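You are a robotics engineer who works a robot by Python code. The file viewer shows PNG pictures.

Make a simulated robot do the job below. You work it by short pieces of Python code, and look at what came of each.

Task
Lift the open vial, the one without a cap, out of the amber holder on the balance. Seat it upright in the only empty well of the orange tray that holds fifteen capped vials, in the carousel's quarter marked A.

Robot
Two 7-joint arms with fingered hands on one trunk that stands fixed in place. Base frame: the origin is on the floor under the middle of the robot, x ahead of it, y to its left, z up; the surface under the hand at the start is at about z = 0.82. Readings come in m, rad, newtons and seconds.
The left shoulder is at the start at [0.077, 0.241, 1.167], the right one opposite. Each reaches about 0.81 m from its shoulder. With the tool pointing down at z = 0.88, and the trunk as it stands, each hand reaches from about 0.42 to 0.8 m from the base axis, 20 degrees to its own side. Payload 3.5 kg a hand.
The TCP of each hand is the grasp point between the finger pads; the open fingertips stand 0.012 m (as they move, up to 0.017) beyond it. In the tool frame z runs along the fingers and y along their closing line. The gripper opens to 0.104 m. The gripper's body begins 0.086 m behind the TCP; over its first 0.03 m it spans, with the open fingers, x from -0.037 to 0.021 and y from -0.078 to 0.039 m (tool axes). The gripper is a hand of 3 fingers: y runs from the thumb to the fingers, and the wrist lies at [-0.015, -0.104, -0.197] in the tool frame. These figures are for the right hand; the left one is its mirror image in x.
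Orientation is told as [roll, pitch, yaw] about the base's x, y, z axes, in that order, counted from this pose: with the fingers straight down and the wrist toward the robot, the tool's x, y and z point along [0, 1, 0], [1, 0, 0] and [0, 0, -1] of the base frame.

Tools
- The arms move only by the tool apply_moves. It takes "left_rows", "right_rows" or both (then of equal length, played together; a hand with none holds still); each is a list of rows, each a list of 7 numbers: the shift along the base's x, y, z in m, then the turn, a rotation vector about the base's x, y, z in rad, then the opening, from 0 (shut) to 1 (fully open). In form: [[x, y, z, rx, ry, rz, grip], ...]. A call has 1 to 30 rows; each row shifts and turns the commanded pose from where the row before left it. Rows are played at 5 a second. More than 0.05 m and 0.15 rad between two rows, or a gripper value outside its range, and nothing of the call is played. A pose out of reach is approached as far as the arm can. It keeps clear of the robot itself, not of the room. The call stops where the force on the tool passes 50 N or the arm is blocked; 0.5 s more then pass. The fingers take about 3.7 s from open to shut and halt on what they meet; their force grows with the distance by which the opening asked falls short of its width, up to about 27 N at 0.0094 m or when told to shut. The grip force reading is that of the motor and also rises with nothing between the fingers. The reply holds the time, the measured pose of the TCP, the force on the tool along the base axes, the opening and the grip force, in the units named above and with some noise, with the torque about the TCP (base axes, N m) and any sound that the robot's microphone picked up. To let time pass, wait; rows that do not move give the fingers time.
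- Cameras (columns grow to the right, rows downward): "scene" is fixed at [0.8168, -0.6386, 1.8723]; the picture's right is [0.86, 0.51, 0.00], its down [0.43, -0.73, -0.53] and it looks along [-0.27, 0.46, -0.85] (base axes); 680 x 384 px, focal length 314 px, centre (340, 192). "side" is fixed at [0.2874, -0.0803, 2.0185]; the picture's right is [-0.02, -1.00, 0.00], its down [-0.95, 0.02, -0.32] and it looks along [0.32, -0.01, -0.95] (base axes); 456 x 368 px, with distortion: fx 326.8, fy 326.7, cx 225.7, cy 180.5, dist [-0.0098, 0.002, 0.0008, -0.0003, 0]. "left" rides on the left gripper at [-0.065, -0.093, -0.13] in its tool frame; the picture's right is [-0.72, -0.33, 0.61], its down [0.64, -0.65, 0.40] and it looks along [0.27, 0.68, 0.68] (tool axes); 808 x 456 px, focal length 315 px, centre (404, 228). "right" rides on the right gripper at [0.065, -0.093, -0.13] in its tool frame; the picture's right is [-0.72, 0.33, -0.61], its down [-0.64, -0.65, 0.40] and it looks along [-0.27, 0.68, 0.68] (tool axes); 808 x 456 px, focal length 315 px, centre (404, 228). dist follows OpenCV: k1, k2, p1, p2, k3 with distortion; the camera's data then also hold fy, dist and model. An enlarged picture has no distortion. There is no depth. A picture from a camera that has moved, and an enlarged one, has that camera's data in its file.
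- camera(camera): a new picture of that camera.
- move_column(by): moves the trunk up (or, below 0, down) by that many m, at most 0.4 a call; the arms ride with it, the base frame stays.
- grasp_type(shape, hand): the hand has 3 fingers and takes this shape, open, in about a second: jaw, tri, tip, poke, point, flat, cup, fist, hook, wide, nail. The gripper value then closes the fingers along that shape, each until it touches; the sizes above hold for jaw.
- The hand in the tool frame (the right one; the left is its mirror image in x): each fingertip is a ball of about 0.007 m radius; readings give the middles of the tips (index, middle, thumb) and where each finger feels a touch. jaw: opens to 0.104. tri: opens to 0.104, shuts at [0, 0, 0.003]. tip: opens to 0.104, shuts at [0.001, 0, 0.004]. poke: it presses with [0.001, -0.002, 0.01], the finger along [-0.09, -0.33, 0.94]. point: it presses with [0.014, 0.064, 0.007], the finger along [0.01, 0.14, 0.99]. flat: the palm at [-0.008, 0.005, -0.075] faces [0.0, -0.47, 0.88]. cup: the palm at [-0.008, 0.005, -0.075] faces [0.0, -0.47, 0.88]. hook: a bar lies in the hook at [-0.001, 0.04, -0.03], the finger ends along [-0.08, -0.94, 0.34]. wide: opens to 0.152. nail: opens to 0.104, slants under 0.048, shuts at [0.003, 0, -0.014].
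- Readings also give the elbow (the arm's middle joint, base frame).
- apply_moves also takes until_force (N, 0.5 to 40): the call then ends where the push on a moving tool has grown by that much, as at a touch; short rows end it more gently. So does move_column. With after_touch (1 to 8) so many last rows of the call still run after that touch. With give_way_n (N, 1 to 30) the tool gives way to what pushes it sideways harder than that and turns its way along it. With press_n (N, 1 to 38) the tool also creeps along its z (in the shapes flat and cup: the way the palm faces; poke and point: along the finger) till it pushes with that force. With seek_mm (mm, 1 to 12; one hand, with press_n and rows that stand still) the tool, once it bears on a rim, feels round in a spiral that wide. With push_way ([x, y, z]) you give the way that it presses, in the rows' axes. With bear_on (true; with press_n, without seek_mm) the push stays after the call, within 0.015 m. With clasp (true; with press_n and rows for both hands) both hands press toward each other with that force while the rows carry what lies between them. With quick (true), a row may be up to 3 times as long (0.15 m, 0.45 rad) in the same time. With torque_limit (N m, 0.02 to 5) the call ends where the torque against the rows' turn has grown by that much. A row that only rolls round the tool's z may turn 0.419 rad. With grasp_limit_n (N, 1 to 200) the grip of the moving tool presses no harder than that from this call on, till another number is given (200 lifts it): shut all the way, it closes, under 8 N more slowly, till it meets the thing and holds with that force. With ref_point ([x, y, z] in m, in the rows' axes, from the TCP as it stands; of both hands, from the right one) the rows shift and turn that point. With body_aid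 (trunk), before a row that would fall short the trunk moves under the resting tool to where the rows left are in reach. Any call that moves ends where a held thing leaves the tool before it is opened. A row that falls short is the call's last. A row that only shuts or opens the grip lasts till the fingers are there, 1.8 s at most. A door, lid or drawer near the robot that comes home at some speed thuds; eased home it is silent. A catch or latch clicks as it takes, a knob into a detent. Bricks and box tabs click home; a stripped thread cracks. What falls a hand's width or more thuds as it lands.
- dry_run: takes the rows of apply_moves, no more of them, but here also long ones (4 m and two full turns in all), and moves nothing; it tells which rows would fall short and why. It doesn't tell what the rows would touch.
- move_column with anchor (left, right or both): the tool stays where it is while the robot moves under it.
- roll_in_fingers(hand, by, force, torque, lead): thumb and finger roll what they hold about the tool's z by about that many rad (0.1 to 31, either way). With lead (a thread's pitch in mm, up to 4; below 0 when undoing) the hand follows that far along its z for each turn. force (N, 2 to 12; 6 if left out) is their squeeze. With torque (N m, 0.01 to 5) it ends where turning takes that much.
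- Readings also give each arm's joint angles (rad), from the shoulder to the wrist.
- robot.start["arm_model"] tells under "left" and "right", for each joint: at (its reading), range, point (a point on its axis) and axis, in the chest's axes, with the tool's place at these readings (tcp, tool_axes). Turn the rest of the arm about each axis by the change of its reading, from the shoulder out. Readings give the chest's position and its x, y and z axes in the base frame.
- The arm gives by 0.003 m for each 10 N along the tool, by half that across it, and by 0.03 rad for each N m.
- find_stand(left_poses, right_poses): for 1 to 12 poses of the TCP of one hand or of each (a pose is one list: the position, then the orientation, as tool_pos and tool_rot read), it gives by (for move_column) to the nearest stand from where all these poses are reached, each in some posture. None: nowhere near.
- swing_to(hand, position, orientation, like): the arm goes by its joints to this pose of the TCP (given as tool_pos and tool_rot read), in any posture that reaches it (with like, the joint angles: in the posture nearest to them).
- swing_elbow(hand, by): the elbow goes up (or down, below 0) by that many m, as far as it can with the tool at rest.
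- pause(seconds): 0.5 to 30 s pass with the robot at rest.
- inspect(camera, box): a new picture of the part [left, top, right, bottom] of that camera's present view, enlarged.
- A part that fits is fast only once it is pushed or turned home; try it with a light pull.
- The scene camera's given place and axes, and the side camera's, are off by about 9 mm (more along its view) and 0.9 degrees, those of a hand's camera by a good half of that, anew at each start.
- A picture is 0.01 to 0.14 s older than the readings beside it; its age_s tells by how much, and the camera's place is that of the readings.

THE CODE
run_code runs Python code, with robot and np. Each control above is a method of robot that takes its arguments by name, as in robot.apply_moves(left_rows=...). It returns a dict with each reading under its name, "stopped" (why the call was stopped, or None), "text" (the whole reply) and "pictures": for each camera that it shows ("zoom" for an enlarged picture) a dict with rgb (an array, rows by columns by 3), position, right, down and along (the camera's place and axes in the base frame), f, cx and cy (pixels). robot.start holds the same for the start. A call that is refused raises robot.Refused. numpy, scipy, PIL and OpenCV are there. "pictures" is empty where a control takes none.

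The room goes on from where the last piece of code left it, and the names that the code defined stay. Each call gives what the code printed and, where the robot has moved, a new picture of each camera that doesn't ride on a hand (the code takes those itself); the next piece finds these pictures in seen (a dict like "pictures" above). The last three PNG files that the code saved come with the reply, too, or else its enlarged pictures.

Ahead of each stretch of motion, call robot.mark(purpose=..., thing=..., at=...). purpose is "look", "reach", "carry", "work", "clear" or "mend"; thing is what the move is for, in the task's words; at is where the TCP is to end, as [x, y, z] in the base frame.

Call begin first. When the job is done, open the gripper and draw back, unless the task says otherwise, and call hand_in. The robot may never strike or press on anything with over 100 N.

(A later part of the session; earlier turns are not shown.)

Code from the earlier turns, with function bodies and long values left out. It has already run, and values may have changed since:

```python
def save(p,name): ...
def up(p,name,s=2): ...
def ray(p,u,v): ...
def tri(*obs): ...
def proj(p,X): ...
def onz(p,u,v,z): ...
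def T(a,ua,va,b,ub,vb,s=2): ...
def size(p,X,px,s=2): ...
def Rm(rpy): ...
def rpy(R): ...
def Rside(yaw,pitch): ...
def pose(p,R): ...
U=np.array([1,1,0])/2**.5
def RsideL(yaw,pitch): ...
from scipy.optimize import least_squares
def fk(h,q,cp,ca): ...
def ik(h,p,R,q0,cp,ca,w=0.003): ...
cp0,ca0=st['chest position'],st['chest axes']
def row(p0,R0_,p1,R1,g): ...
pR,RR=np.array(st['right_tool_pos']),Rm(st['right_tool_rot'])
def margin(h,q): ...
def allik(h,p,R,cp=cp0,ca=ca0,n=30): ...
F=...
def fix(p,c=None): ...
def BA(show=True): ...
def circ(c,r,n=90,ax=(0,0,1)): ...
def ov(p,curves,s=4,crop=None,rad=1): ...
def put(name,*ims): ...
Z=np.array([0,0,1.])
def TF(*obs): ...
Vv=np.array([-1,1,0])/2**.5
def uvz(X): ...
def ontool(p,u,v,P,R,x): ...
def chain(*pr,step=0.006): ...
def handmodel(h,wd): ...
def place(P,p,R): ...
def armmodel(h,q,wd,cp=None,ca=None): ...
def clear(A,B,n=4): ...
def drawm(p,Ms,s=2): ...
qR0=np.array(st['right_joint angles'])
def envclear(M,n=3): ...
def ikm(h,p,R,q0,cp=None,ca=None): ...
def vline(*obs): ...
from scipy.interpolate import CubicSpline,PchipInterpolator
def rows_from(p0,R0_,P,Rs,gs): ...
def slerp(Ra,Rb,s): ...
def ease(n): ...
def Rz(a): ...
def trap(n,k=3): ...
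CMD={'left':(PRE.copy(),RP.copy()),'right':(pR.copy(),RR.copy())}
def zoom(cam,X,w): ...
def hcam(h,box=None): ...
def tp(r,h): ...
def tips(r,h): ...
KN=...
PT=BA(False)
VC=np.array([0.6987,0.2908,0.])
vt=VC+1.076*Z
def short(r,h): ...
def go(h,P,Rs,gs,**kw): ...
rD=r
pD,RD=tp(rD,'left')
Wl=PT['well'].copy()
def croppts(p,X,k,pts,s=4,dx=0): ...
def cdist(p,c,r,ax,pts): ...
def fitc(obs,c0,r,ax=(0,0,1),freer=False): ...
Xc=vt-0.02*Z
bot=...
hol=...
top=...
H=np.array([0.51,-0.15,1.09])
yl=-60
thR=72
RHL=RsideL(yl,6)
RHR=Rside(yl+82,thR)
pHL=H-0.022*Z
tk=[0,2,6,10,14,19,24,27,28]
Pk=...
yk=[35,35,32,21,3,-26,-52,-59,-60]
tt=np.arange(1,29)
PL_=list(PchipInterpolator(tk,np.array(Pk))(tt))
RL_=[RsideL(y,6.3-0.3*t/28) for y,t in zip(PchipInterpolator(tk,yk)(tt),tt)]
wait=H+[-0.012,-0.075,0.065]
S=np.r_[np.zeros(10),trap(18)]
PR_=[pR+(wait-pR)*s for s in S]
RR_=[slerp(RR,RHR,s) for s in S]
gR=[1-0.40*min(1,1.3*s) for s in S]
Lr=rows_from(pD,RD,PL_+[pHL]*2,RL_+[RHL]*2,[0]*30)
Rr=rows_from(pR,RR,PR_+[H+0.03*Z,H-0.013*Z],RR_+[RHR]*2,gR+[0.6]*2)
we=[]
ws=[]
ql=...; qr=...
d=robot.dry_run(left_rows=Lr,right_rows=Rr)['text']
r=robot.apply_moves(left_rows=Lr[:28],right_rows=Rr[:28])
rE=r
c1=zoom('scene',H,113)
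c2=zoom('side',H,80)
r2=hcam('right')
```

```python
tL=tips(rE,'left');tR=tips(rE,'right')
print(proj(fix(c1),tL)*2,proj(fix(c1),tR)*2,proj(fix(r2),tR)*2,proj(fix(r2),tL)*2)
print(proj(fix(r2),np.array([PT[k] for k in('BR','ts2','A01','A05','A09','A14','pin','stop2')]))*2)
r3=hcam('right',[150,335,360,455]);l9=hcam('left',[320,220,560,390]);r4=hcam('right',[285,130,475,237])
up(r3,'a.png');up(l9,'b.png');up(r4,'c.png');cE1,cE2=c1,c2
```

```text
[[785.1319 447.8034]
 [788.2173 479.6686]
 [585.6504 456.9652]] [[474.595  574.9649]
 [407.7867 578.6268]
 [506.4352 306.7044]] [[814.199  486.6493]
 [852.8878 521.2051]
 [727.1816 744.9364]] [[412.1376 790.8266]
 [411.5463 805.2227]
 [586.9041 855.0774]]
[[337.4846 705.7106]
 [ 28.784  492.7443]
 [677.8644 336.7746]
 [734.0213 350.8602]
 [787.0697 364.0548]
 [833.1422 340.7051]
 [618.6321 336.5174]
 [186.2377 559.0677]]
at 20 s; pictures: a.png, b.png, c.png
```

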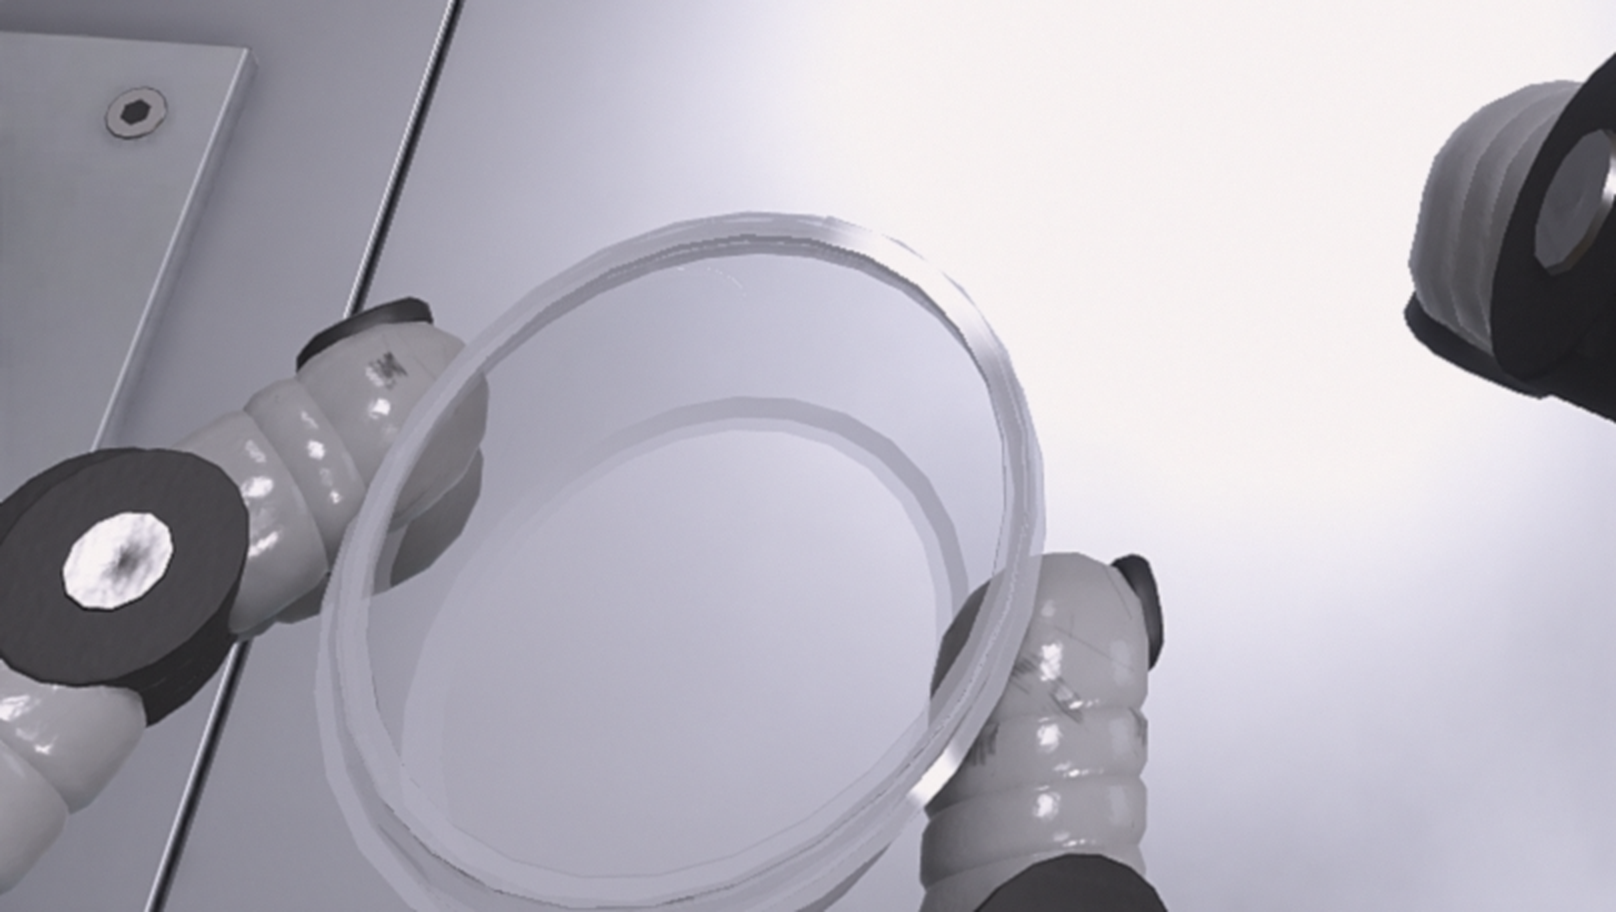

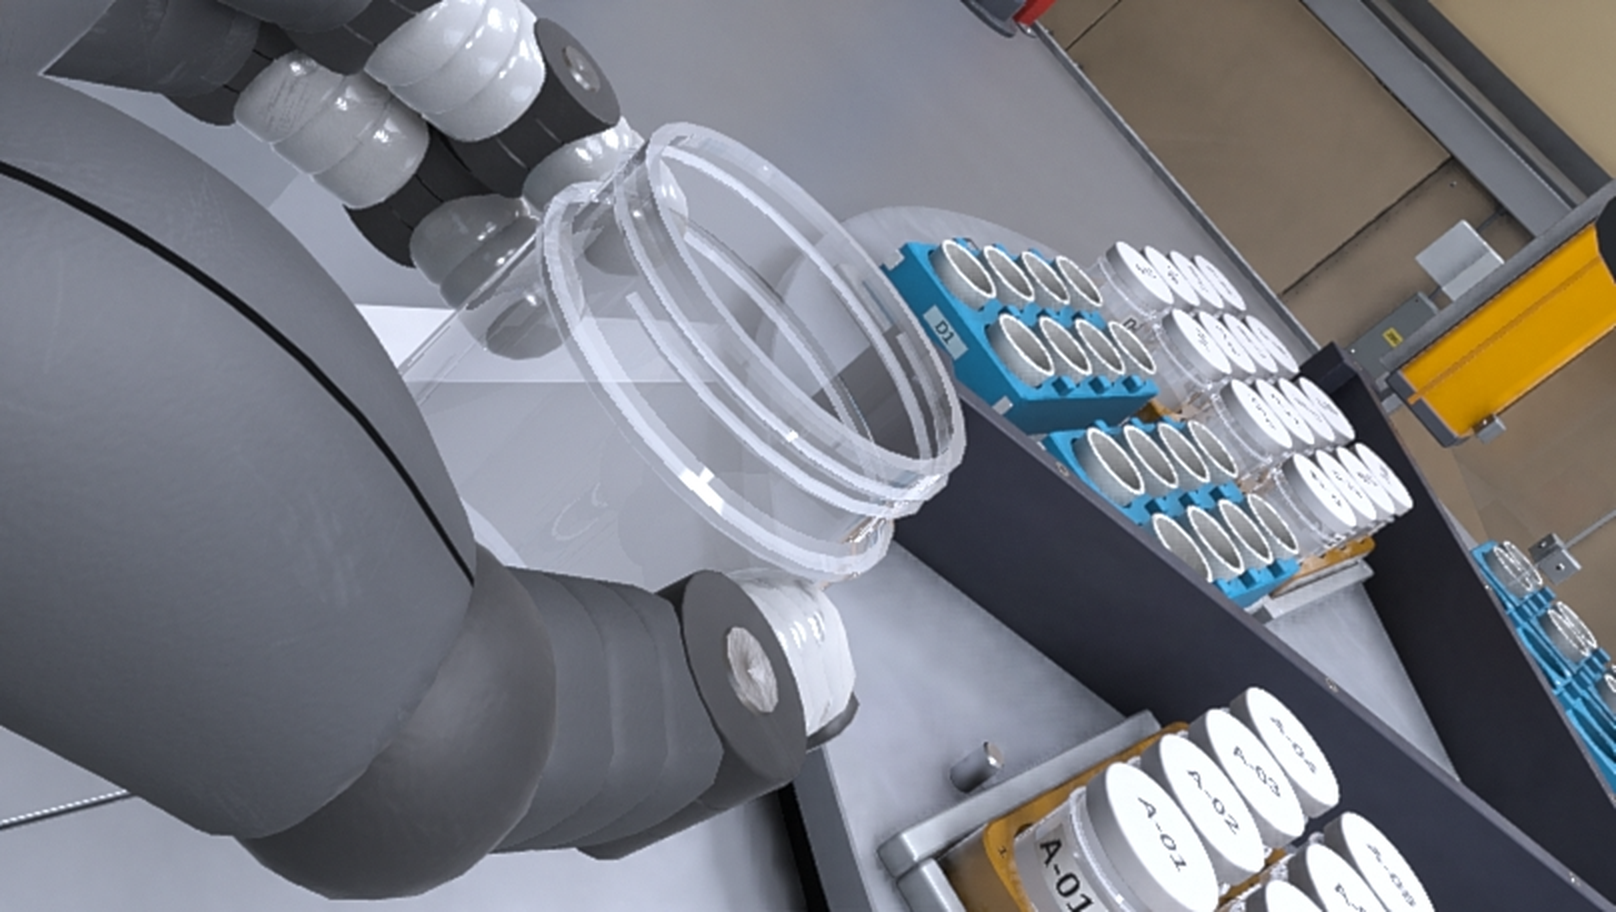

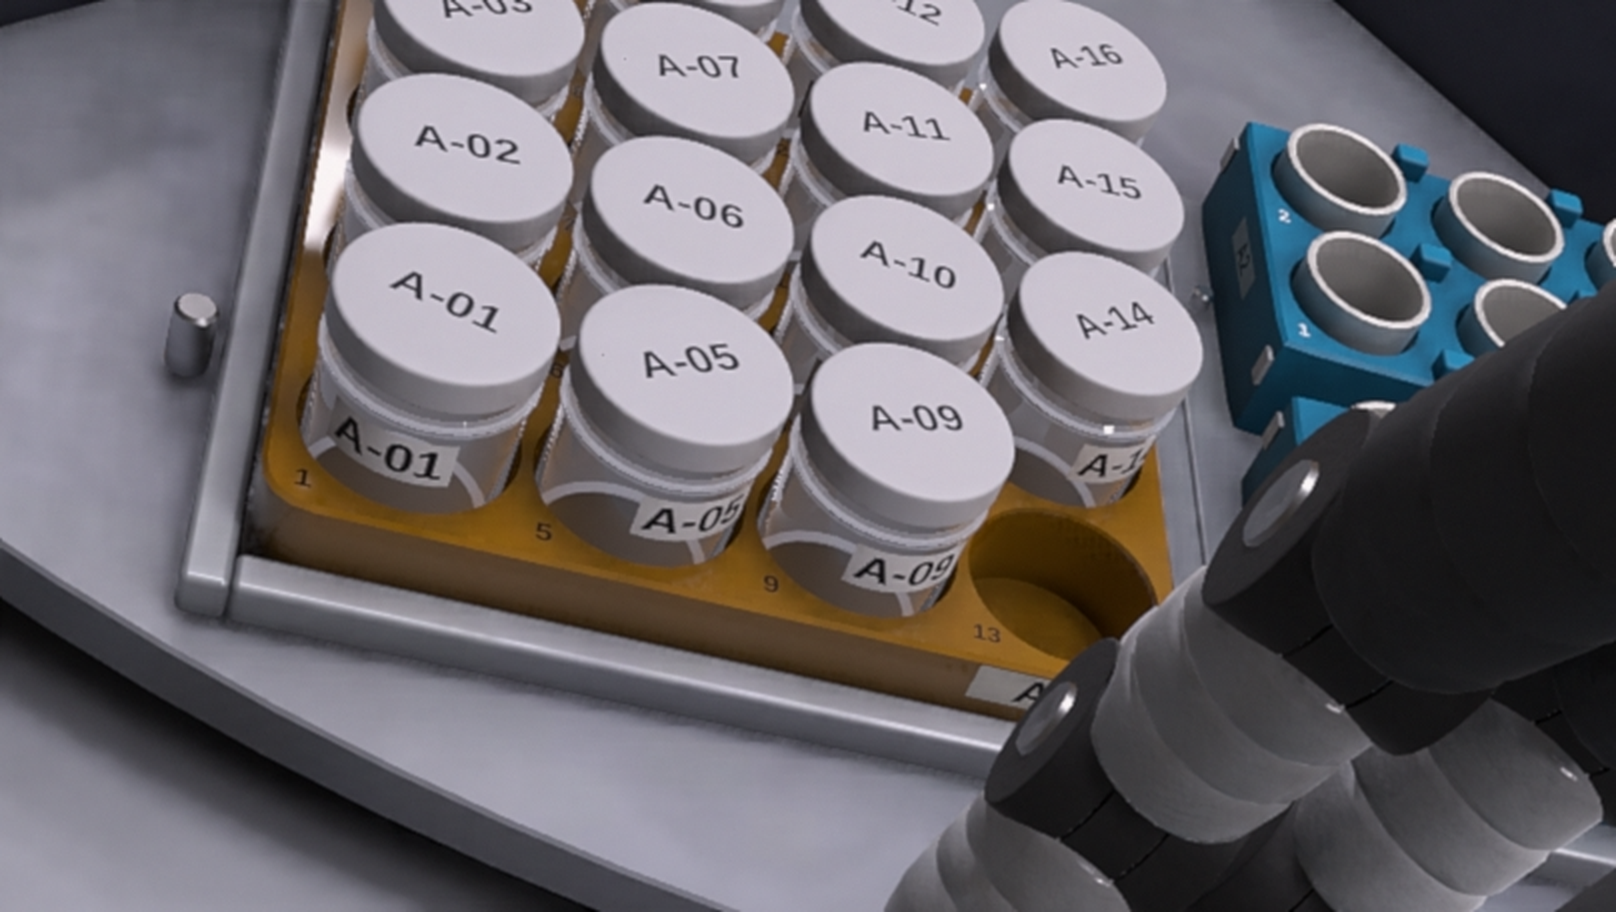

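```python
F['BR'].append((r2,333,699));F['ts2'].append((r2,26,487))
for k,uv in {'A01':(446,304),'A05':(685,365),'A09':(913,422),'A14':(1111,323),'A10':(907,267),'pin':(196,305)}.items(): F[k].append((r4,*uv))
F['A01'].append((l9,1161,838));F['pin'].append((l9,992,757))
F['ldip']=[(cE1,817,380),(r3,118,560),(l9,580,68)];F['lpip']=[(cE1,839,294),(cE2,267,317)];F['ltip']=[(cE1,554,370),(l9,751,669)]
KN+=[(tR[0],r2,803,480),(tR[1],r2,841,511),(tR[2],cE1,512,310),(tR[0],cE1,480,577),(tL[2],cE1,586,457),(tL[0],cE1,785,448)]
PT=BA(False)
for n in ('well','A09','A14','A10','A01','ts','ldip'): print(n,PT[n])
def P2(pts): return np.array(pts,float)/2
def vialfit(obs,x0,fixd=None,show=True):
    # obs: (pic, pts, kind); kinds: to/ti rim outer/inner, sh shoulder ring, bo bottom outer
    def geo(x):
        ax=np.array([x[3],x[4],1.]);ax/=np.linalg.norm(ax);d=x[5:] if fixd is None else fixd
        return ax,{'to':(0,d[0]),'ti':(0,d[1]),'bo':(d[3],d[2]),'sh':(d[5],d[4])}
    def f(x):
        ax,g=geo(x);r=[cdist(p,x[:3]-ax*g[k][0],g[k][1],ax,q)*1000 for p,q,k in obs]
        return np.concatenate(r+[(x[5:]-D0)*200])
    s=least_squares(f,np.r_[x0,0,0,D0],x_scale=[.001]*3+[.02]*2+[.001]*6,loss='soft_l1',f_scale=0.4)
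    ax,g=geo(s.x)
    if show: print('top',s.x[:3],'axis',ax,'bottom',s.x[:3]-ax*g['bo'][0],'dims',s.x[5:],'rms',s.fun.std().round(2))
    return s.x[:3],ax,s.x[5:]
D0=np.array([0.0217,0.0200,0.022,0.060,0.0236,0.011])
obs=[(cE1,P2([(690,331),(640,343),(606,385),(612,425),(650,456),(690,463),(735,452),(770,405),(750,352)]),'to'),
     (cE1,P2([(612,520),(622,556),(650,579),(692,588),(735,578),(763,552),(772,520)]),'bo'),
     (cE2,P2([(363,425),(372,465),(400,495),(445,507)]),'bo'),(cE2,P2([(475,299),(520,320),(545,362)]),'to'),
     (r3,P2([(750,397),(850,415),(920,470),(966,580),(620,432),(440,600),(402,740)]),'bo'),
     (l9,P2([(682,122),(760,155),(850,240),(930,345),(965,425),(945,472),(880,472),(800,425),(720,335),(660,220),(648,160)]),'to'),
     (l9,P2([(538,240),(560,330),(610,420),(690,505),(770,560),(830,574)]),'sh')]
vtop,vax,VD=vialfit(obs,H)
def vcs(t,ax,d): return [circ(t,d[0],ax=ax),circ(t-ax*d[5],d[4],ax=ax),circ(t-ax*d[3],d[2],ax=ax)]
cs=vcs(vtop,vax,VD)
put('a.png',ov(cE1,cs,crop=(vtop-0.03*Z,350)),ov(cE2,cs,crop=(vtop-0.03*Z,350)));put('b.png',ov(r3,cs,s=2,rad=2));put('c.png',ov(l9,cs,s=2,rad=2))
pE,RE=tp(rE,'left');print(RE.T@(vtop-pE))
```

```text
scene [-0.0016 -0.0011 -0.0031  0.0126 -0.0013  0.0174]
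side [-0.0016  0.0011 -0.0029  0.0028 -0.0009  0.0058]
left [ 0.0006 -0.0041 -0.0021 -0.0022 -0.0015  0.0029]
right [0.0035 0.0022 0.0048 0.0046 0.007  0.0045]
sd vtop [0.0007 0.0011 0.0012] well [0.0011 0.0013 0.0017]
well [ 0.6447 -0.5802  0.8817]
A09 [ 0.6806 -0.5444  0.9185]
A14 [ 0.6806 -0.6164  0.9186]
A10 [ 0.7166 -0.5801  0.9189]
A01 [ 0.7527 -0.4721  0.9185]
ts [ 0.4751 -0.1212  0.8203]
ldip [ 0.5354 -0.1256  1.0831]
top [ 0.5104 -0.151   1.0892] axis [-0.0053 -0.018   0.9998] bottom [ 0.5107 -0.15    1.0318] dims [0.0214 0.02   0.022  0.0574 0.023  0.0128] rms 0.36
[-0.0218 -0.0016 -0.0018]
at 20 s; pictures: a.png, b.png, c.png
```

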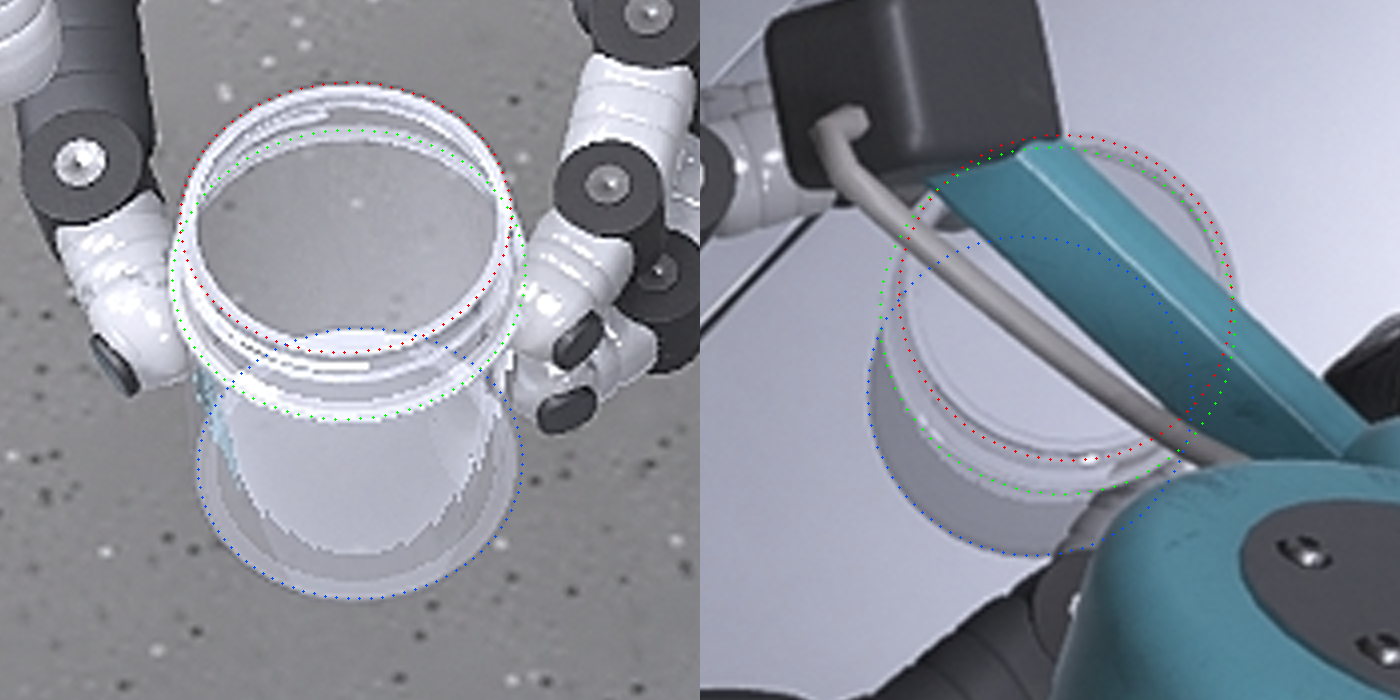

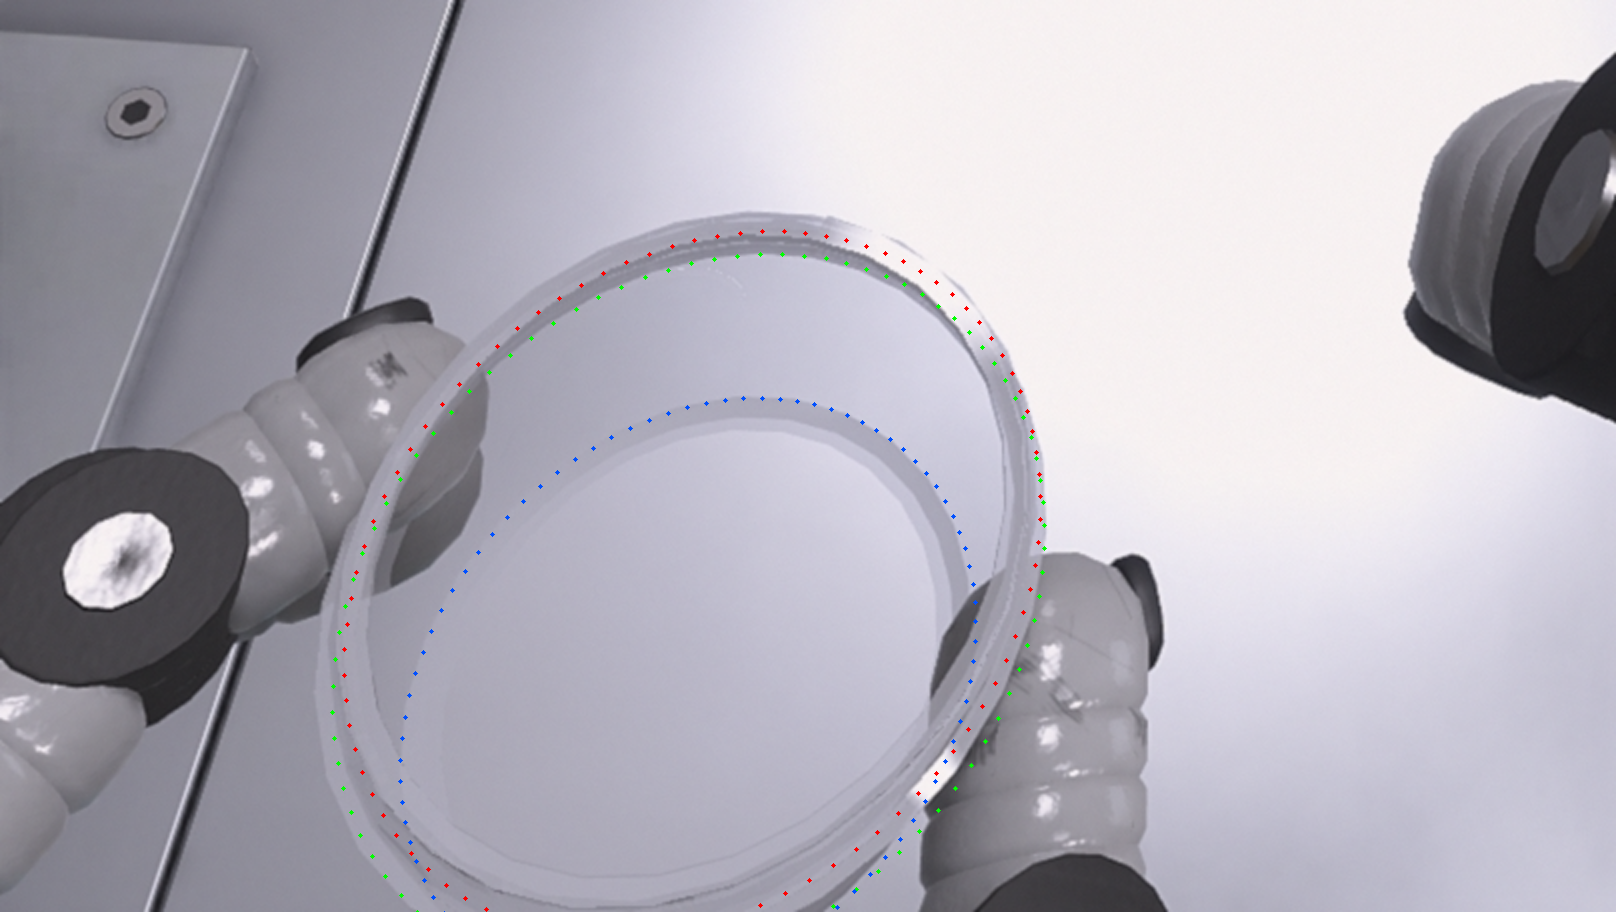

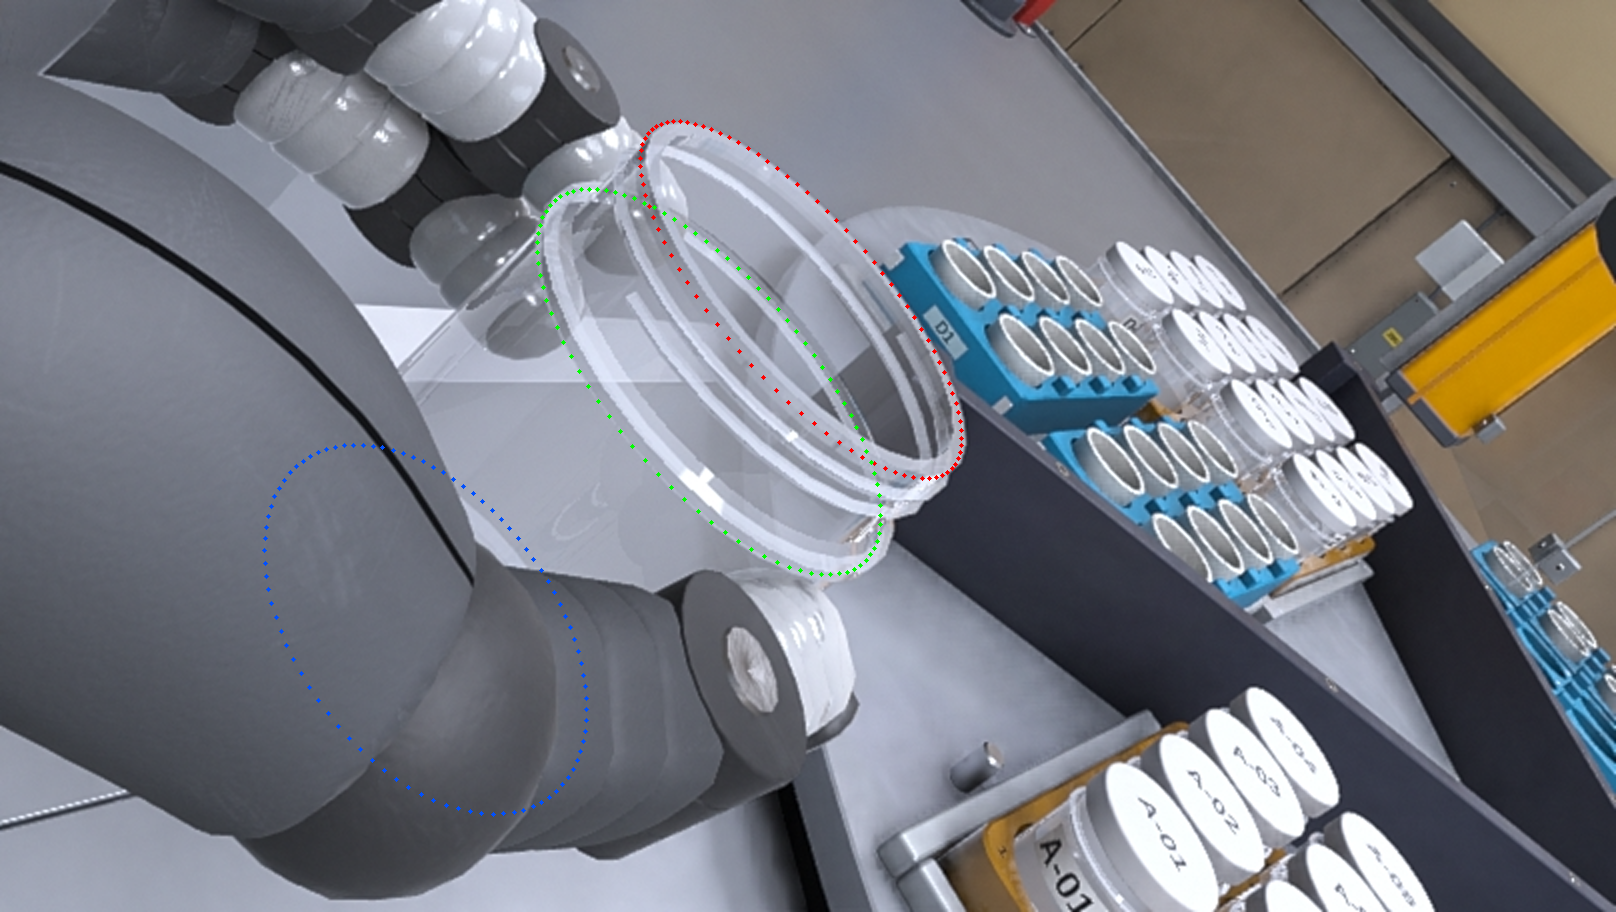

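```python
fR=RHR[:,2]*[1,1,0];fR/=np.linalg.norm(fR)
GR=vtop-0.0145*vax+0.001*RHR[:,1]-0.002*fR+np.array([0.0005,0,0])
print(GR,clear(place(handmodel('left',0.037),pE,RE),place(handmodel('right',0.0645),GR,RHR),6))
pc,Rc=CMD['right'];off=pc-np.array(rE['right_tool_pos']);tgt=GR+off*0.5
ctrl=np.array([pc,[tgt[0],tgt[1]-0.01,1.135],[tgt[0],tgt[1],1.135],tgt+0.028*Z])
def bez(c,s): return (1-s)**3*c[0]+3*s*(1-s)**2*c[1]+3*s*s*(1-s)*c[2]+s**3*c[3]
P=[bez(ctrl,s) for s in np.linspace(0,1,9)[1:]]+[tgt+d*Z for d in (0.018,0.008,0)]
Ml=place(handmodel('left',0.037),pE,RE);Ml['vial']=np.vstack([np.c_[circ(vtop-d*vax,0.0215,36),np.full(36,0.002)] for d in (0.002,0.012)])
print(min(clear(Ml,place(handmodel('right',0.0645),p,RHR),1) for p in P))
Wl=PT['well'].copy();RW=Rside(-4,thR)
d=robot.dry_run(right_rows=rows_from(pc,Rc,P+[tgt+[0.02,-0.06,0],Wl+0.09*Z,Wl+0.018*Z],[RHR]*12+[RW]*2,[0.6]*14))['text'];print(d);assert d.startswith('every row')
robot.mark(purpose='reach',thing='the open vial in the left hand',at=[float(a) for a in GR])
r=go('right',P,[RHR]*len(P),[0.6]*len(P),until_force=3);print(r['text']);rF=r
c1=zoom('scene',H,113);r5=hcam('right',[250,205,510,400]);l9=hcam('left',[290,190,590,410])
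up(c1,'a.png');up(r5,'b.png');up(l9,'c.png')
```

```text
[ 0.5095 -0.1524  1.0747] [(0.0108, 'thumb', 'thumb'), (0.0167, 'index', 'thumb'), (0.0221, 'thumb', 'middle'), (0.0225, 'palm', 'thumb'), (0.0273, 'middle', 'thumb'), (0.0305, 'thumb', 'index')]
[(0.0057, 'vial', 'thumb')]
every row is in reach
right fingertips at the last pose, as now bent (base frame): [[0.649, -0.618, 0.897], [0.632, -0.617, 0.892], [0.648, -0.541, 0.896]]
clock: 25.6
left_tool_pos: [0.5114, -0.1497, 1.0674]
left_tool_rot: [-1.467, -0.003, 0.525]
left_force: [0.2, -0.7, 0.1]
left_ft_torque: [0.0, -0.02, -0.02]
left_grip_width: 0.0365
left_grasp_force: 10.1
left_shape: jaw
left_fingertips: [[-0.0059, 0.0241, 0.004], [0.0103, 0.0249, 0.0045], [0.0, -0.0282, 0.0028]]
left_touch: [[-0.0059, 0.0205, 0.0054], [0.01, 0.0194, 0.0053], [0.0, -0.0214, 0.0022]]
left_joint angles: [0.82, -0.019, -1.103, 1.929, -0.489, -1.189, 2.402]
left_elbow: [0.2729, 0.2099, 0.9383]
right_tool_pos: [0.509, -0.1521, 1.0741]
right_tool_rot: [0.31, 0.0, -1.185]
right_force: [0.2, 0.5, -0.6]
right_ft_torque: [0.01, 0.0, 0.03]
right_grip_width: 0.0645
right_grasp_force: 0.0
right_shape: jaw
right_fingertips: [[0.0059, 0.0384, 0.0039], [-0.011, 0.0381, 0.0039], [-0.0002, -0.0397, 0.0029]]
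right_joint angles: [2.335, 0.433, -1.951, 1.96, -1.667, 1.707, -0.457]
right_elbow: [0.3162, -0.3428, 1.3216]
right joints allow a turn about the tool's z of: [4.014, -1.92]
trunk travel left (down, up): [-0.264, 0.49]
chest position: [0.0556, 0.0011, 1.1705]
chest axes: [[0.9876, 0.0, -0.1572], [0.0, 1.0, 0.0], [0.1572, 0.0, 0.9876]]
at 26 s; pictures: scene, side, a.png, b.png, c.png
```

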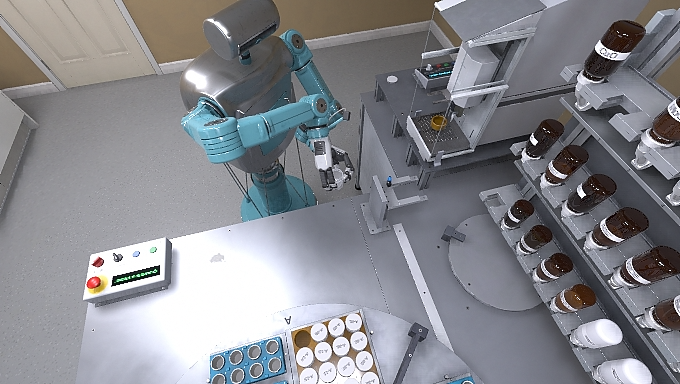

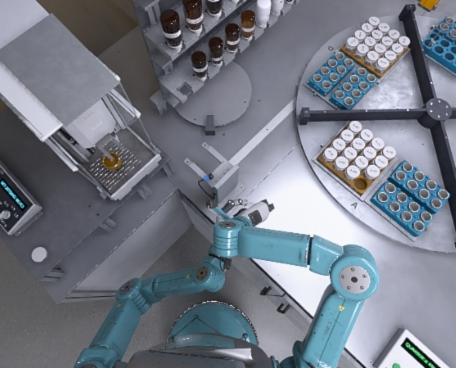

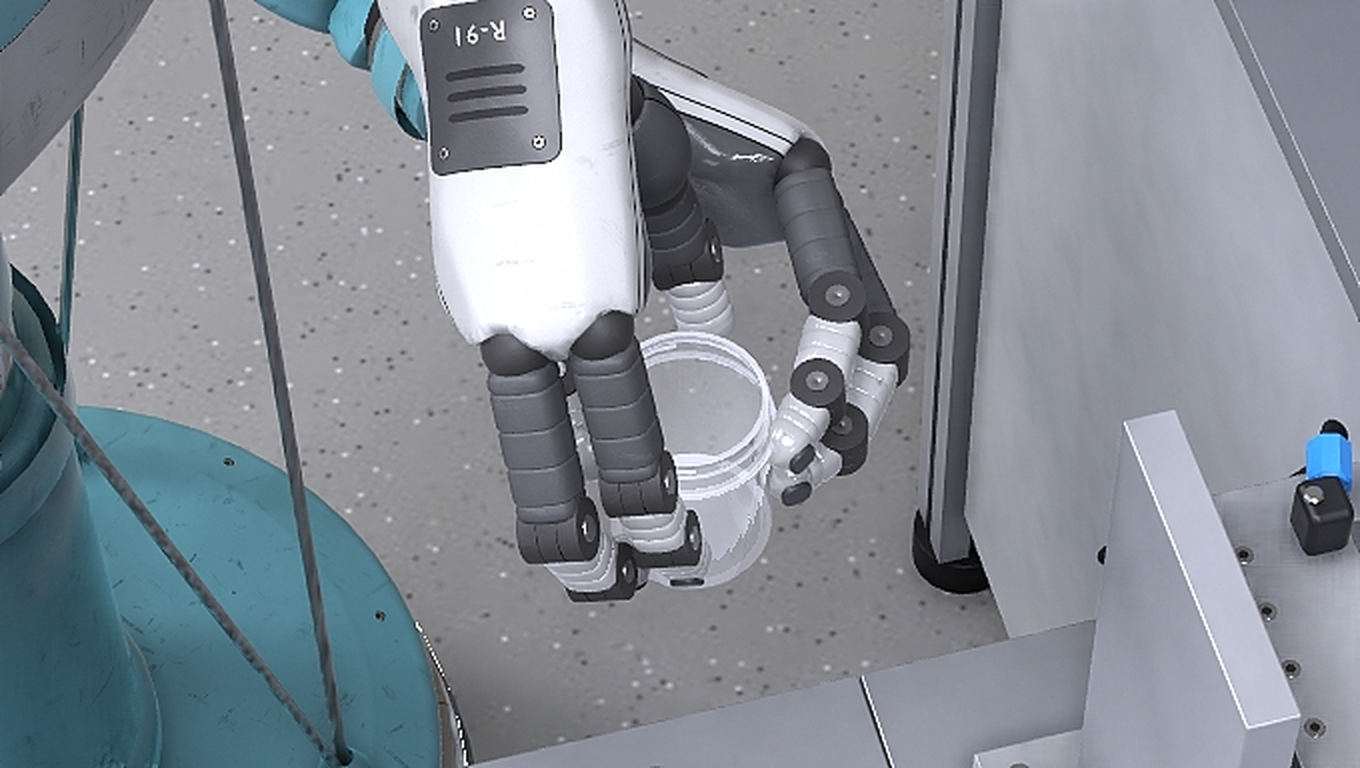

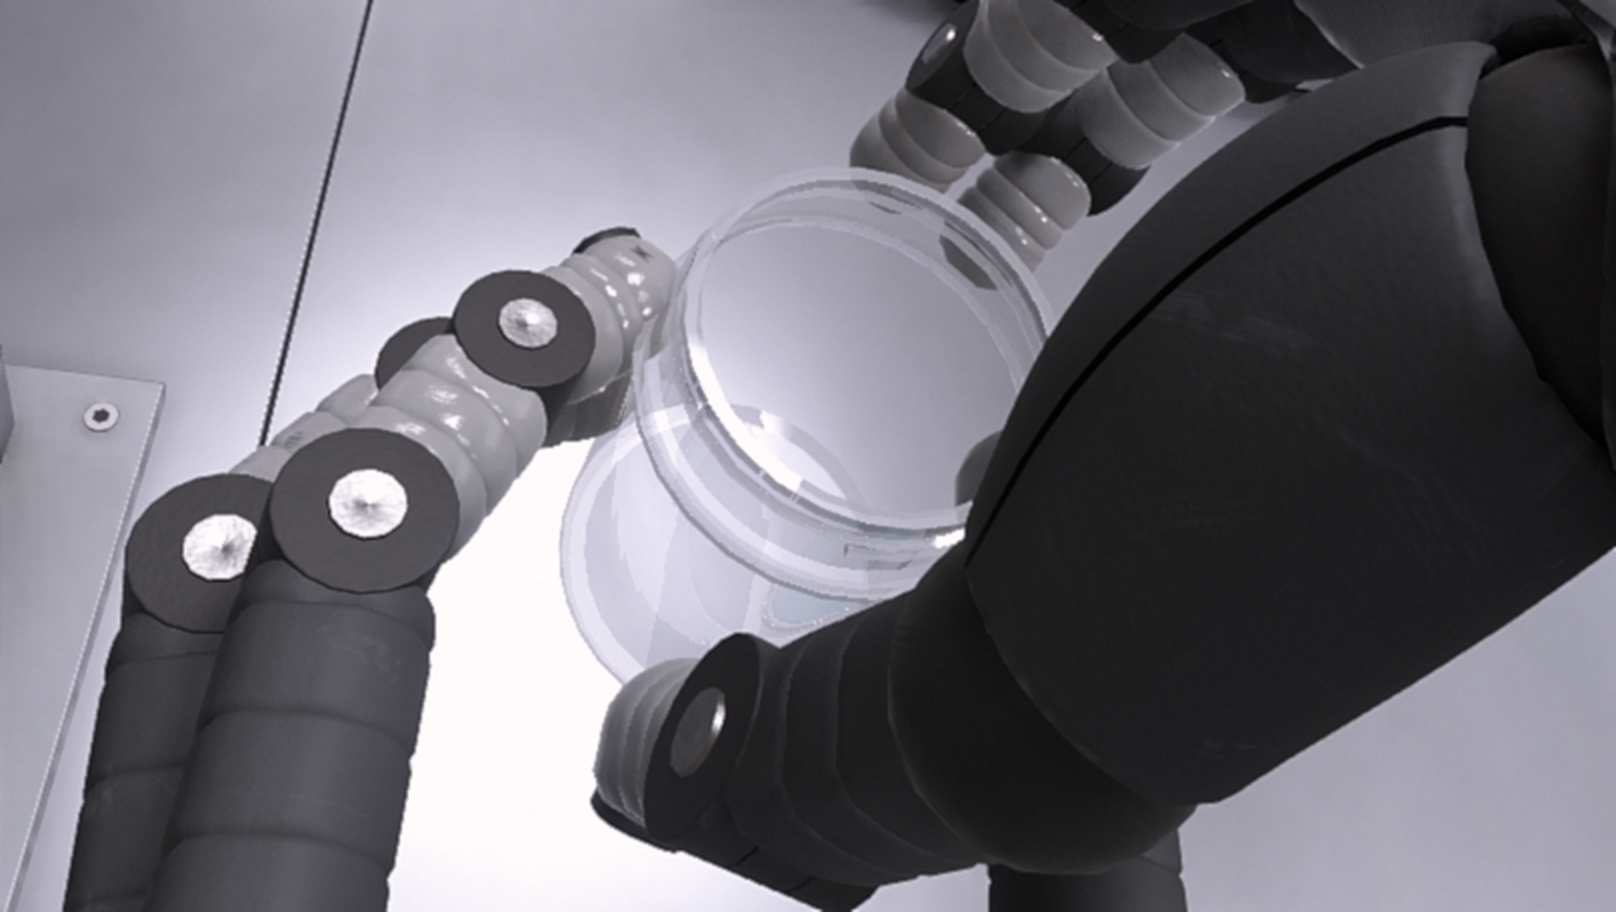

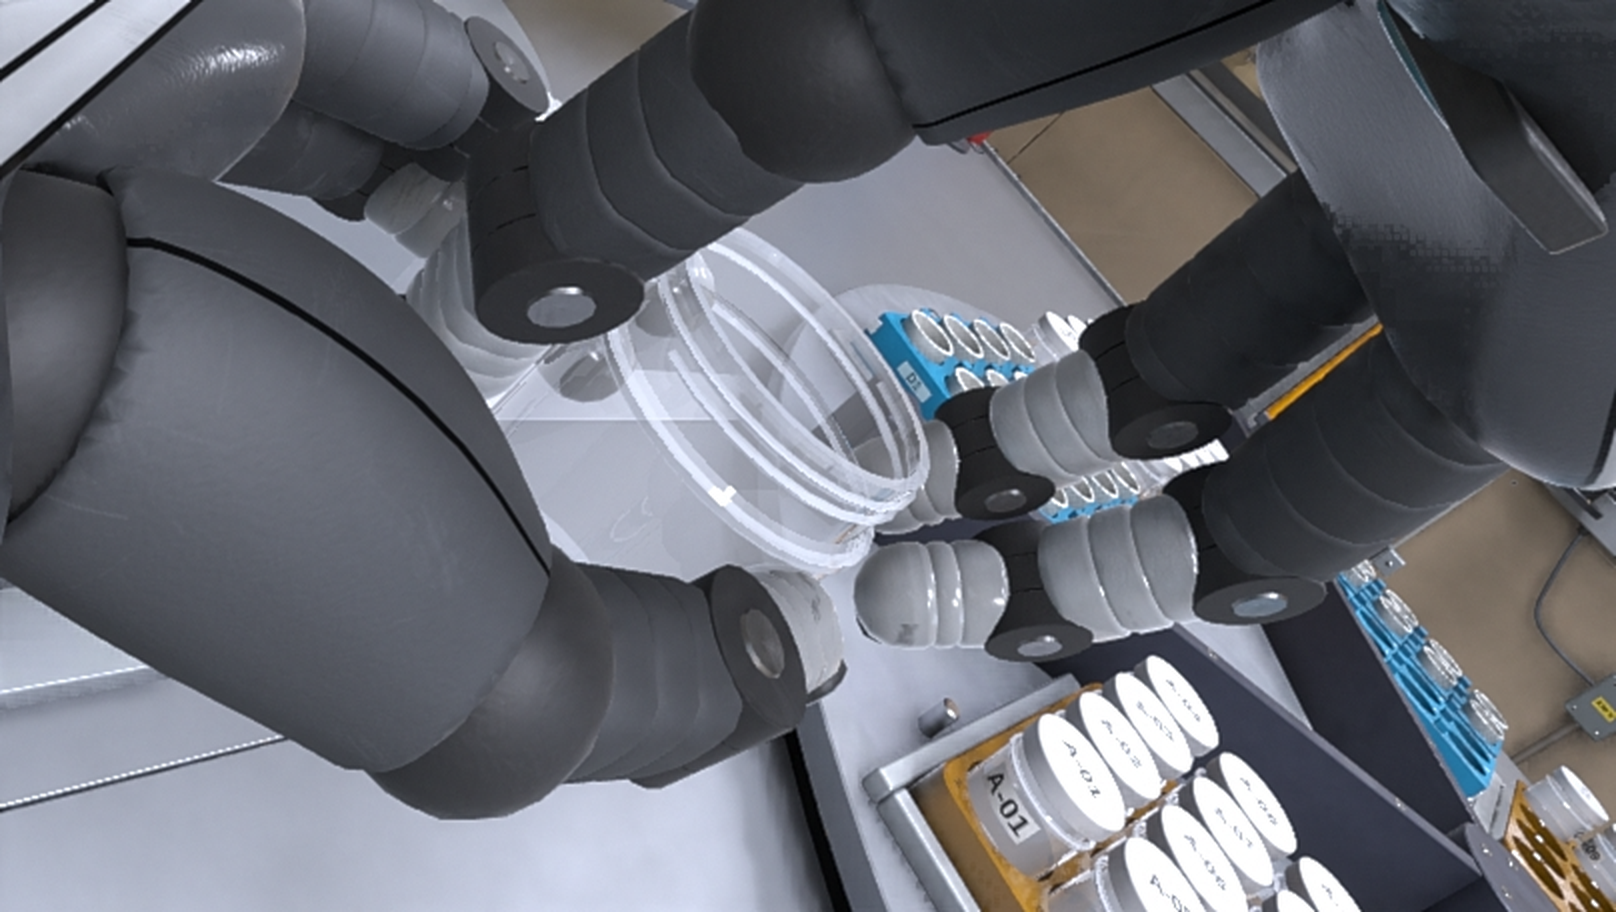

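```python
tR=tips(rF,'right');print(tR,'\n',proj(fix(l9),tR)*2,proj(fix(r5),tR)*2,proj(fix(c1),tR)*2)
print('middle',TF((l9,902,595),(r5,992,240)),'index',TF((l9,882,486),(r5,897,165),(c1,686,557)))
print('ldip',proj(fix(r5),PT['ldip'])*2,'BR',proj(fix(r5),PT['BR'])*2)
cs=vcs(vtop,vax,VD)+[tR]
put('a.png',ov(r5,cs,s=2,rad=2));put('b.png',ov(l9,cs,s=2,rad=2))
```

```text
[[ 0.5298 -0.1851  1.0722]
 [ 0.5147 -0.1909  1.067 ]
 [ 0.4947 -0.1151  1.0713]] 
 [[890.4439 485.1589]
 [904.7302 596.9599]
 [469.993  336.5739]] [[906.1254 159.0193]
 [996.9862 240.0398]
 [692.0472 752.2882]] [[685.6833 559.8641]
 [624.5391 563.299 ]
 [704.91   318.9166]]
middle (array([ 0.5152, -0.1906,  1.0667]), [0.0001, 0.0001]) index (array([ 0.5295, -0.184 ,  1.0715]), [0.0002, 0.0005, 0.0004])
ldip [529.8645 323.8463] BR [105.5529 415.7126]
at 26 s; pictures: a.png, b.png
```

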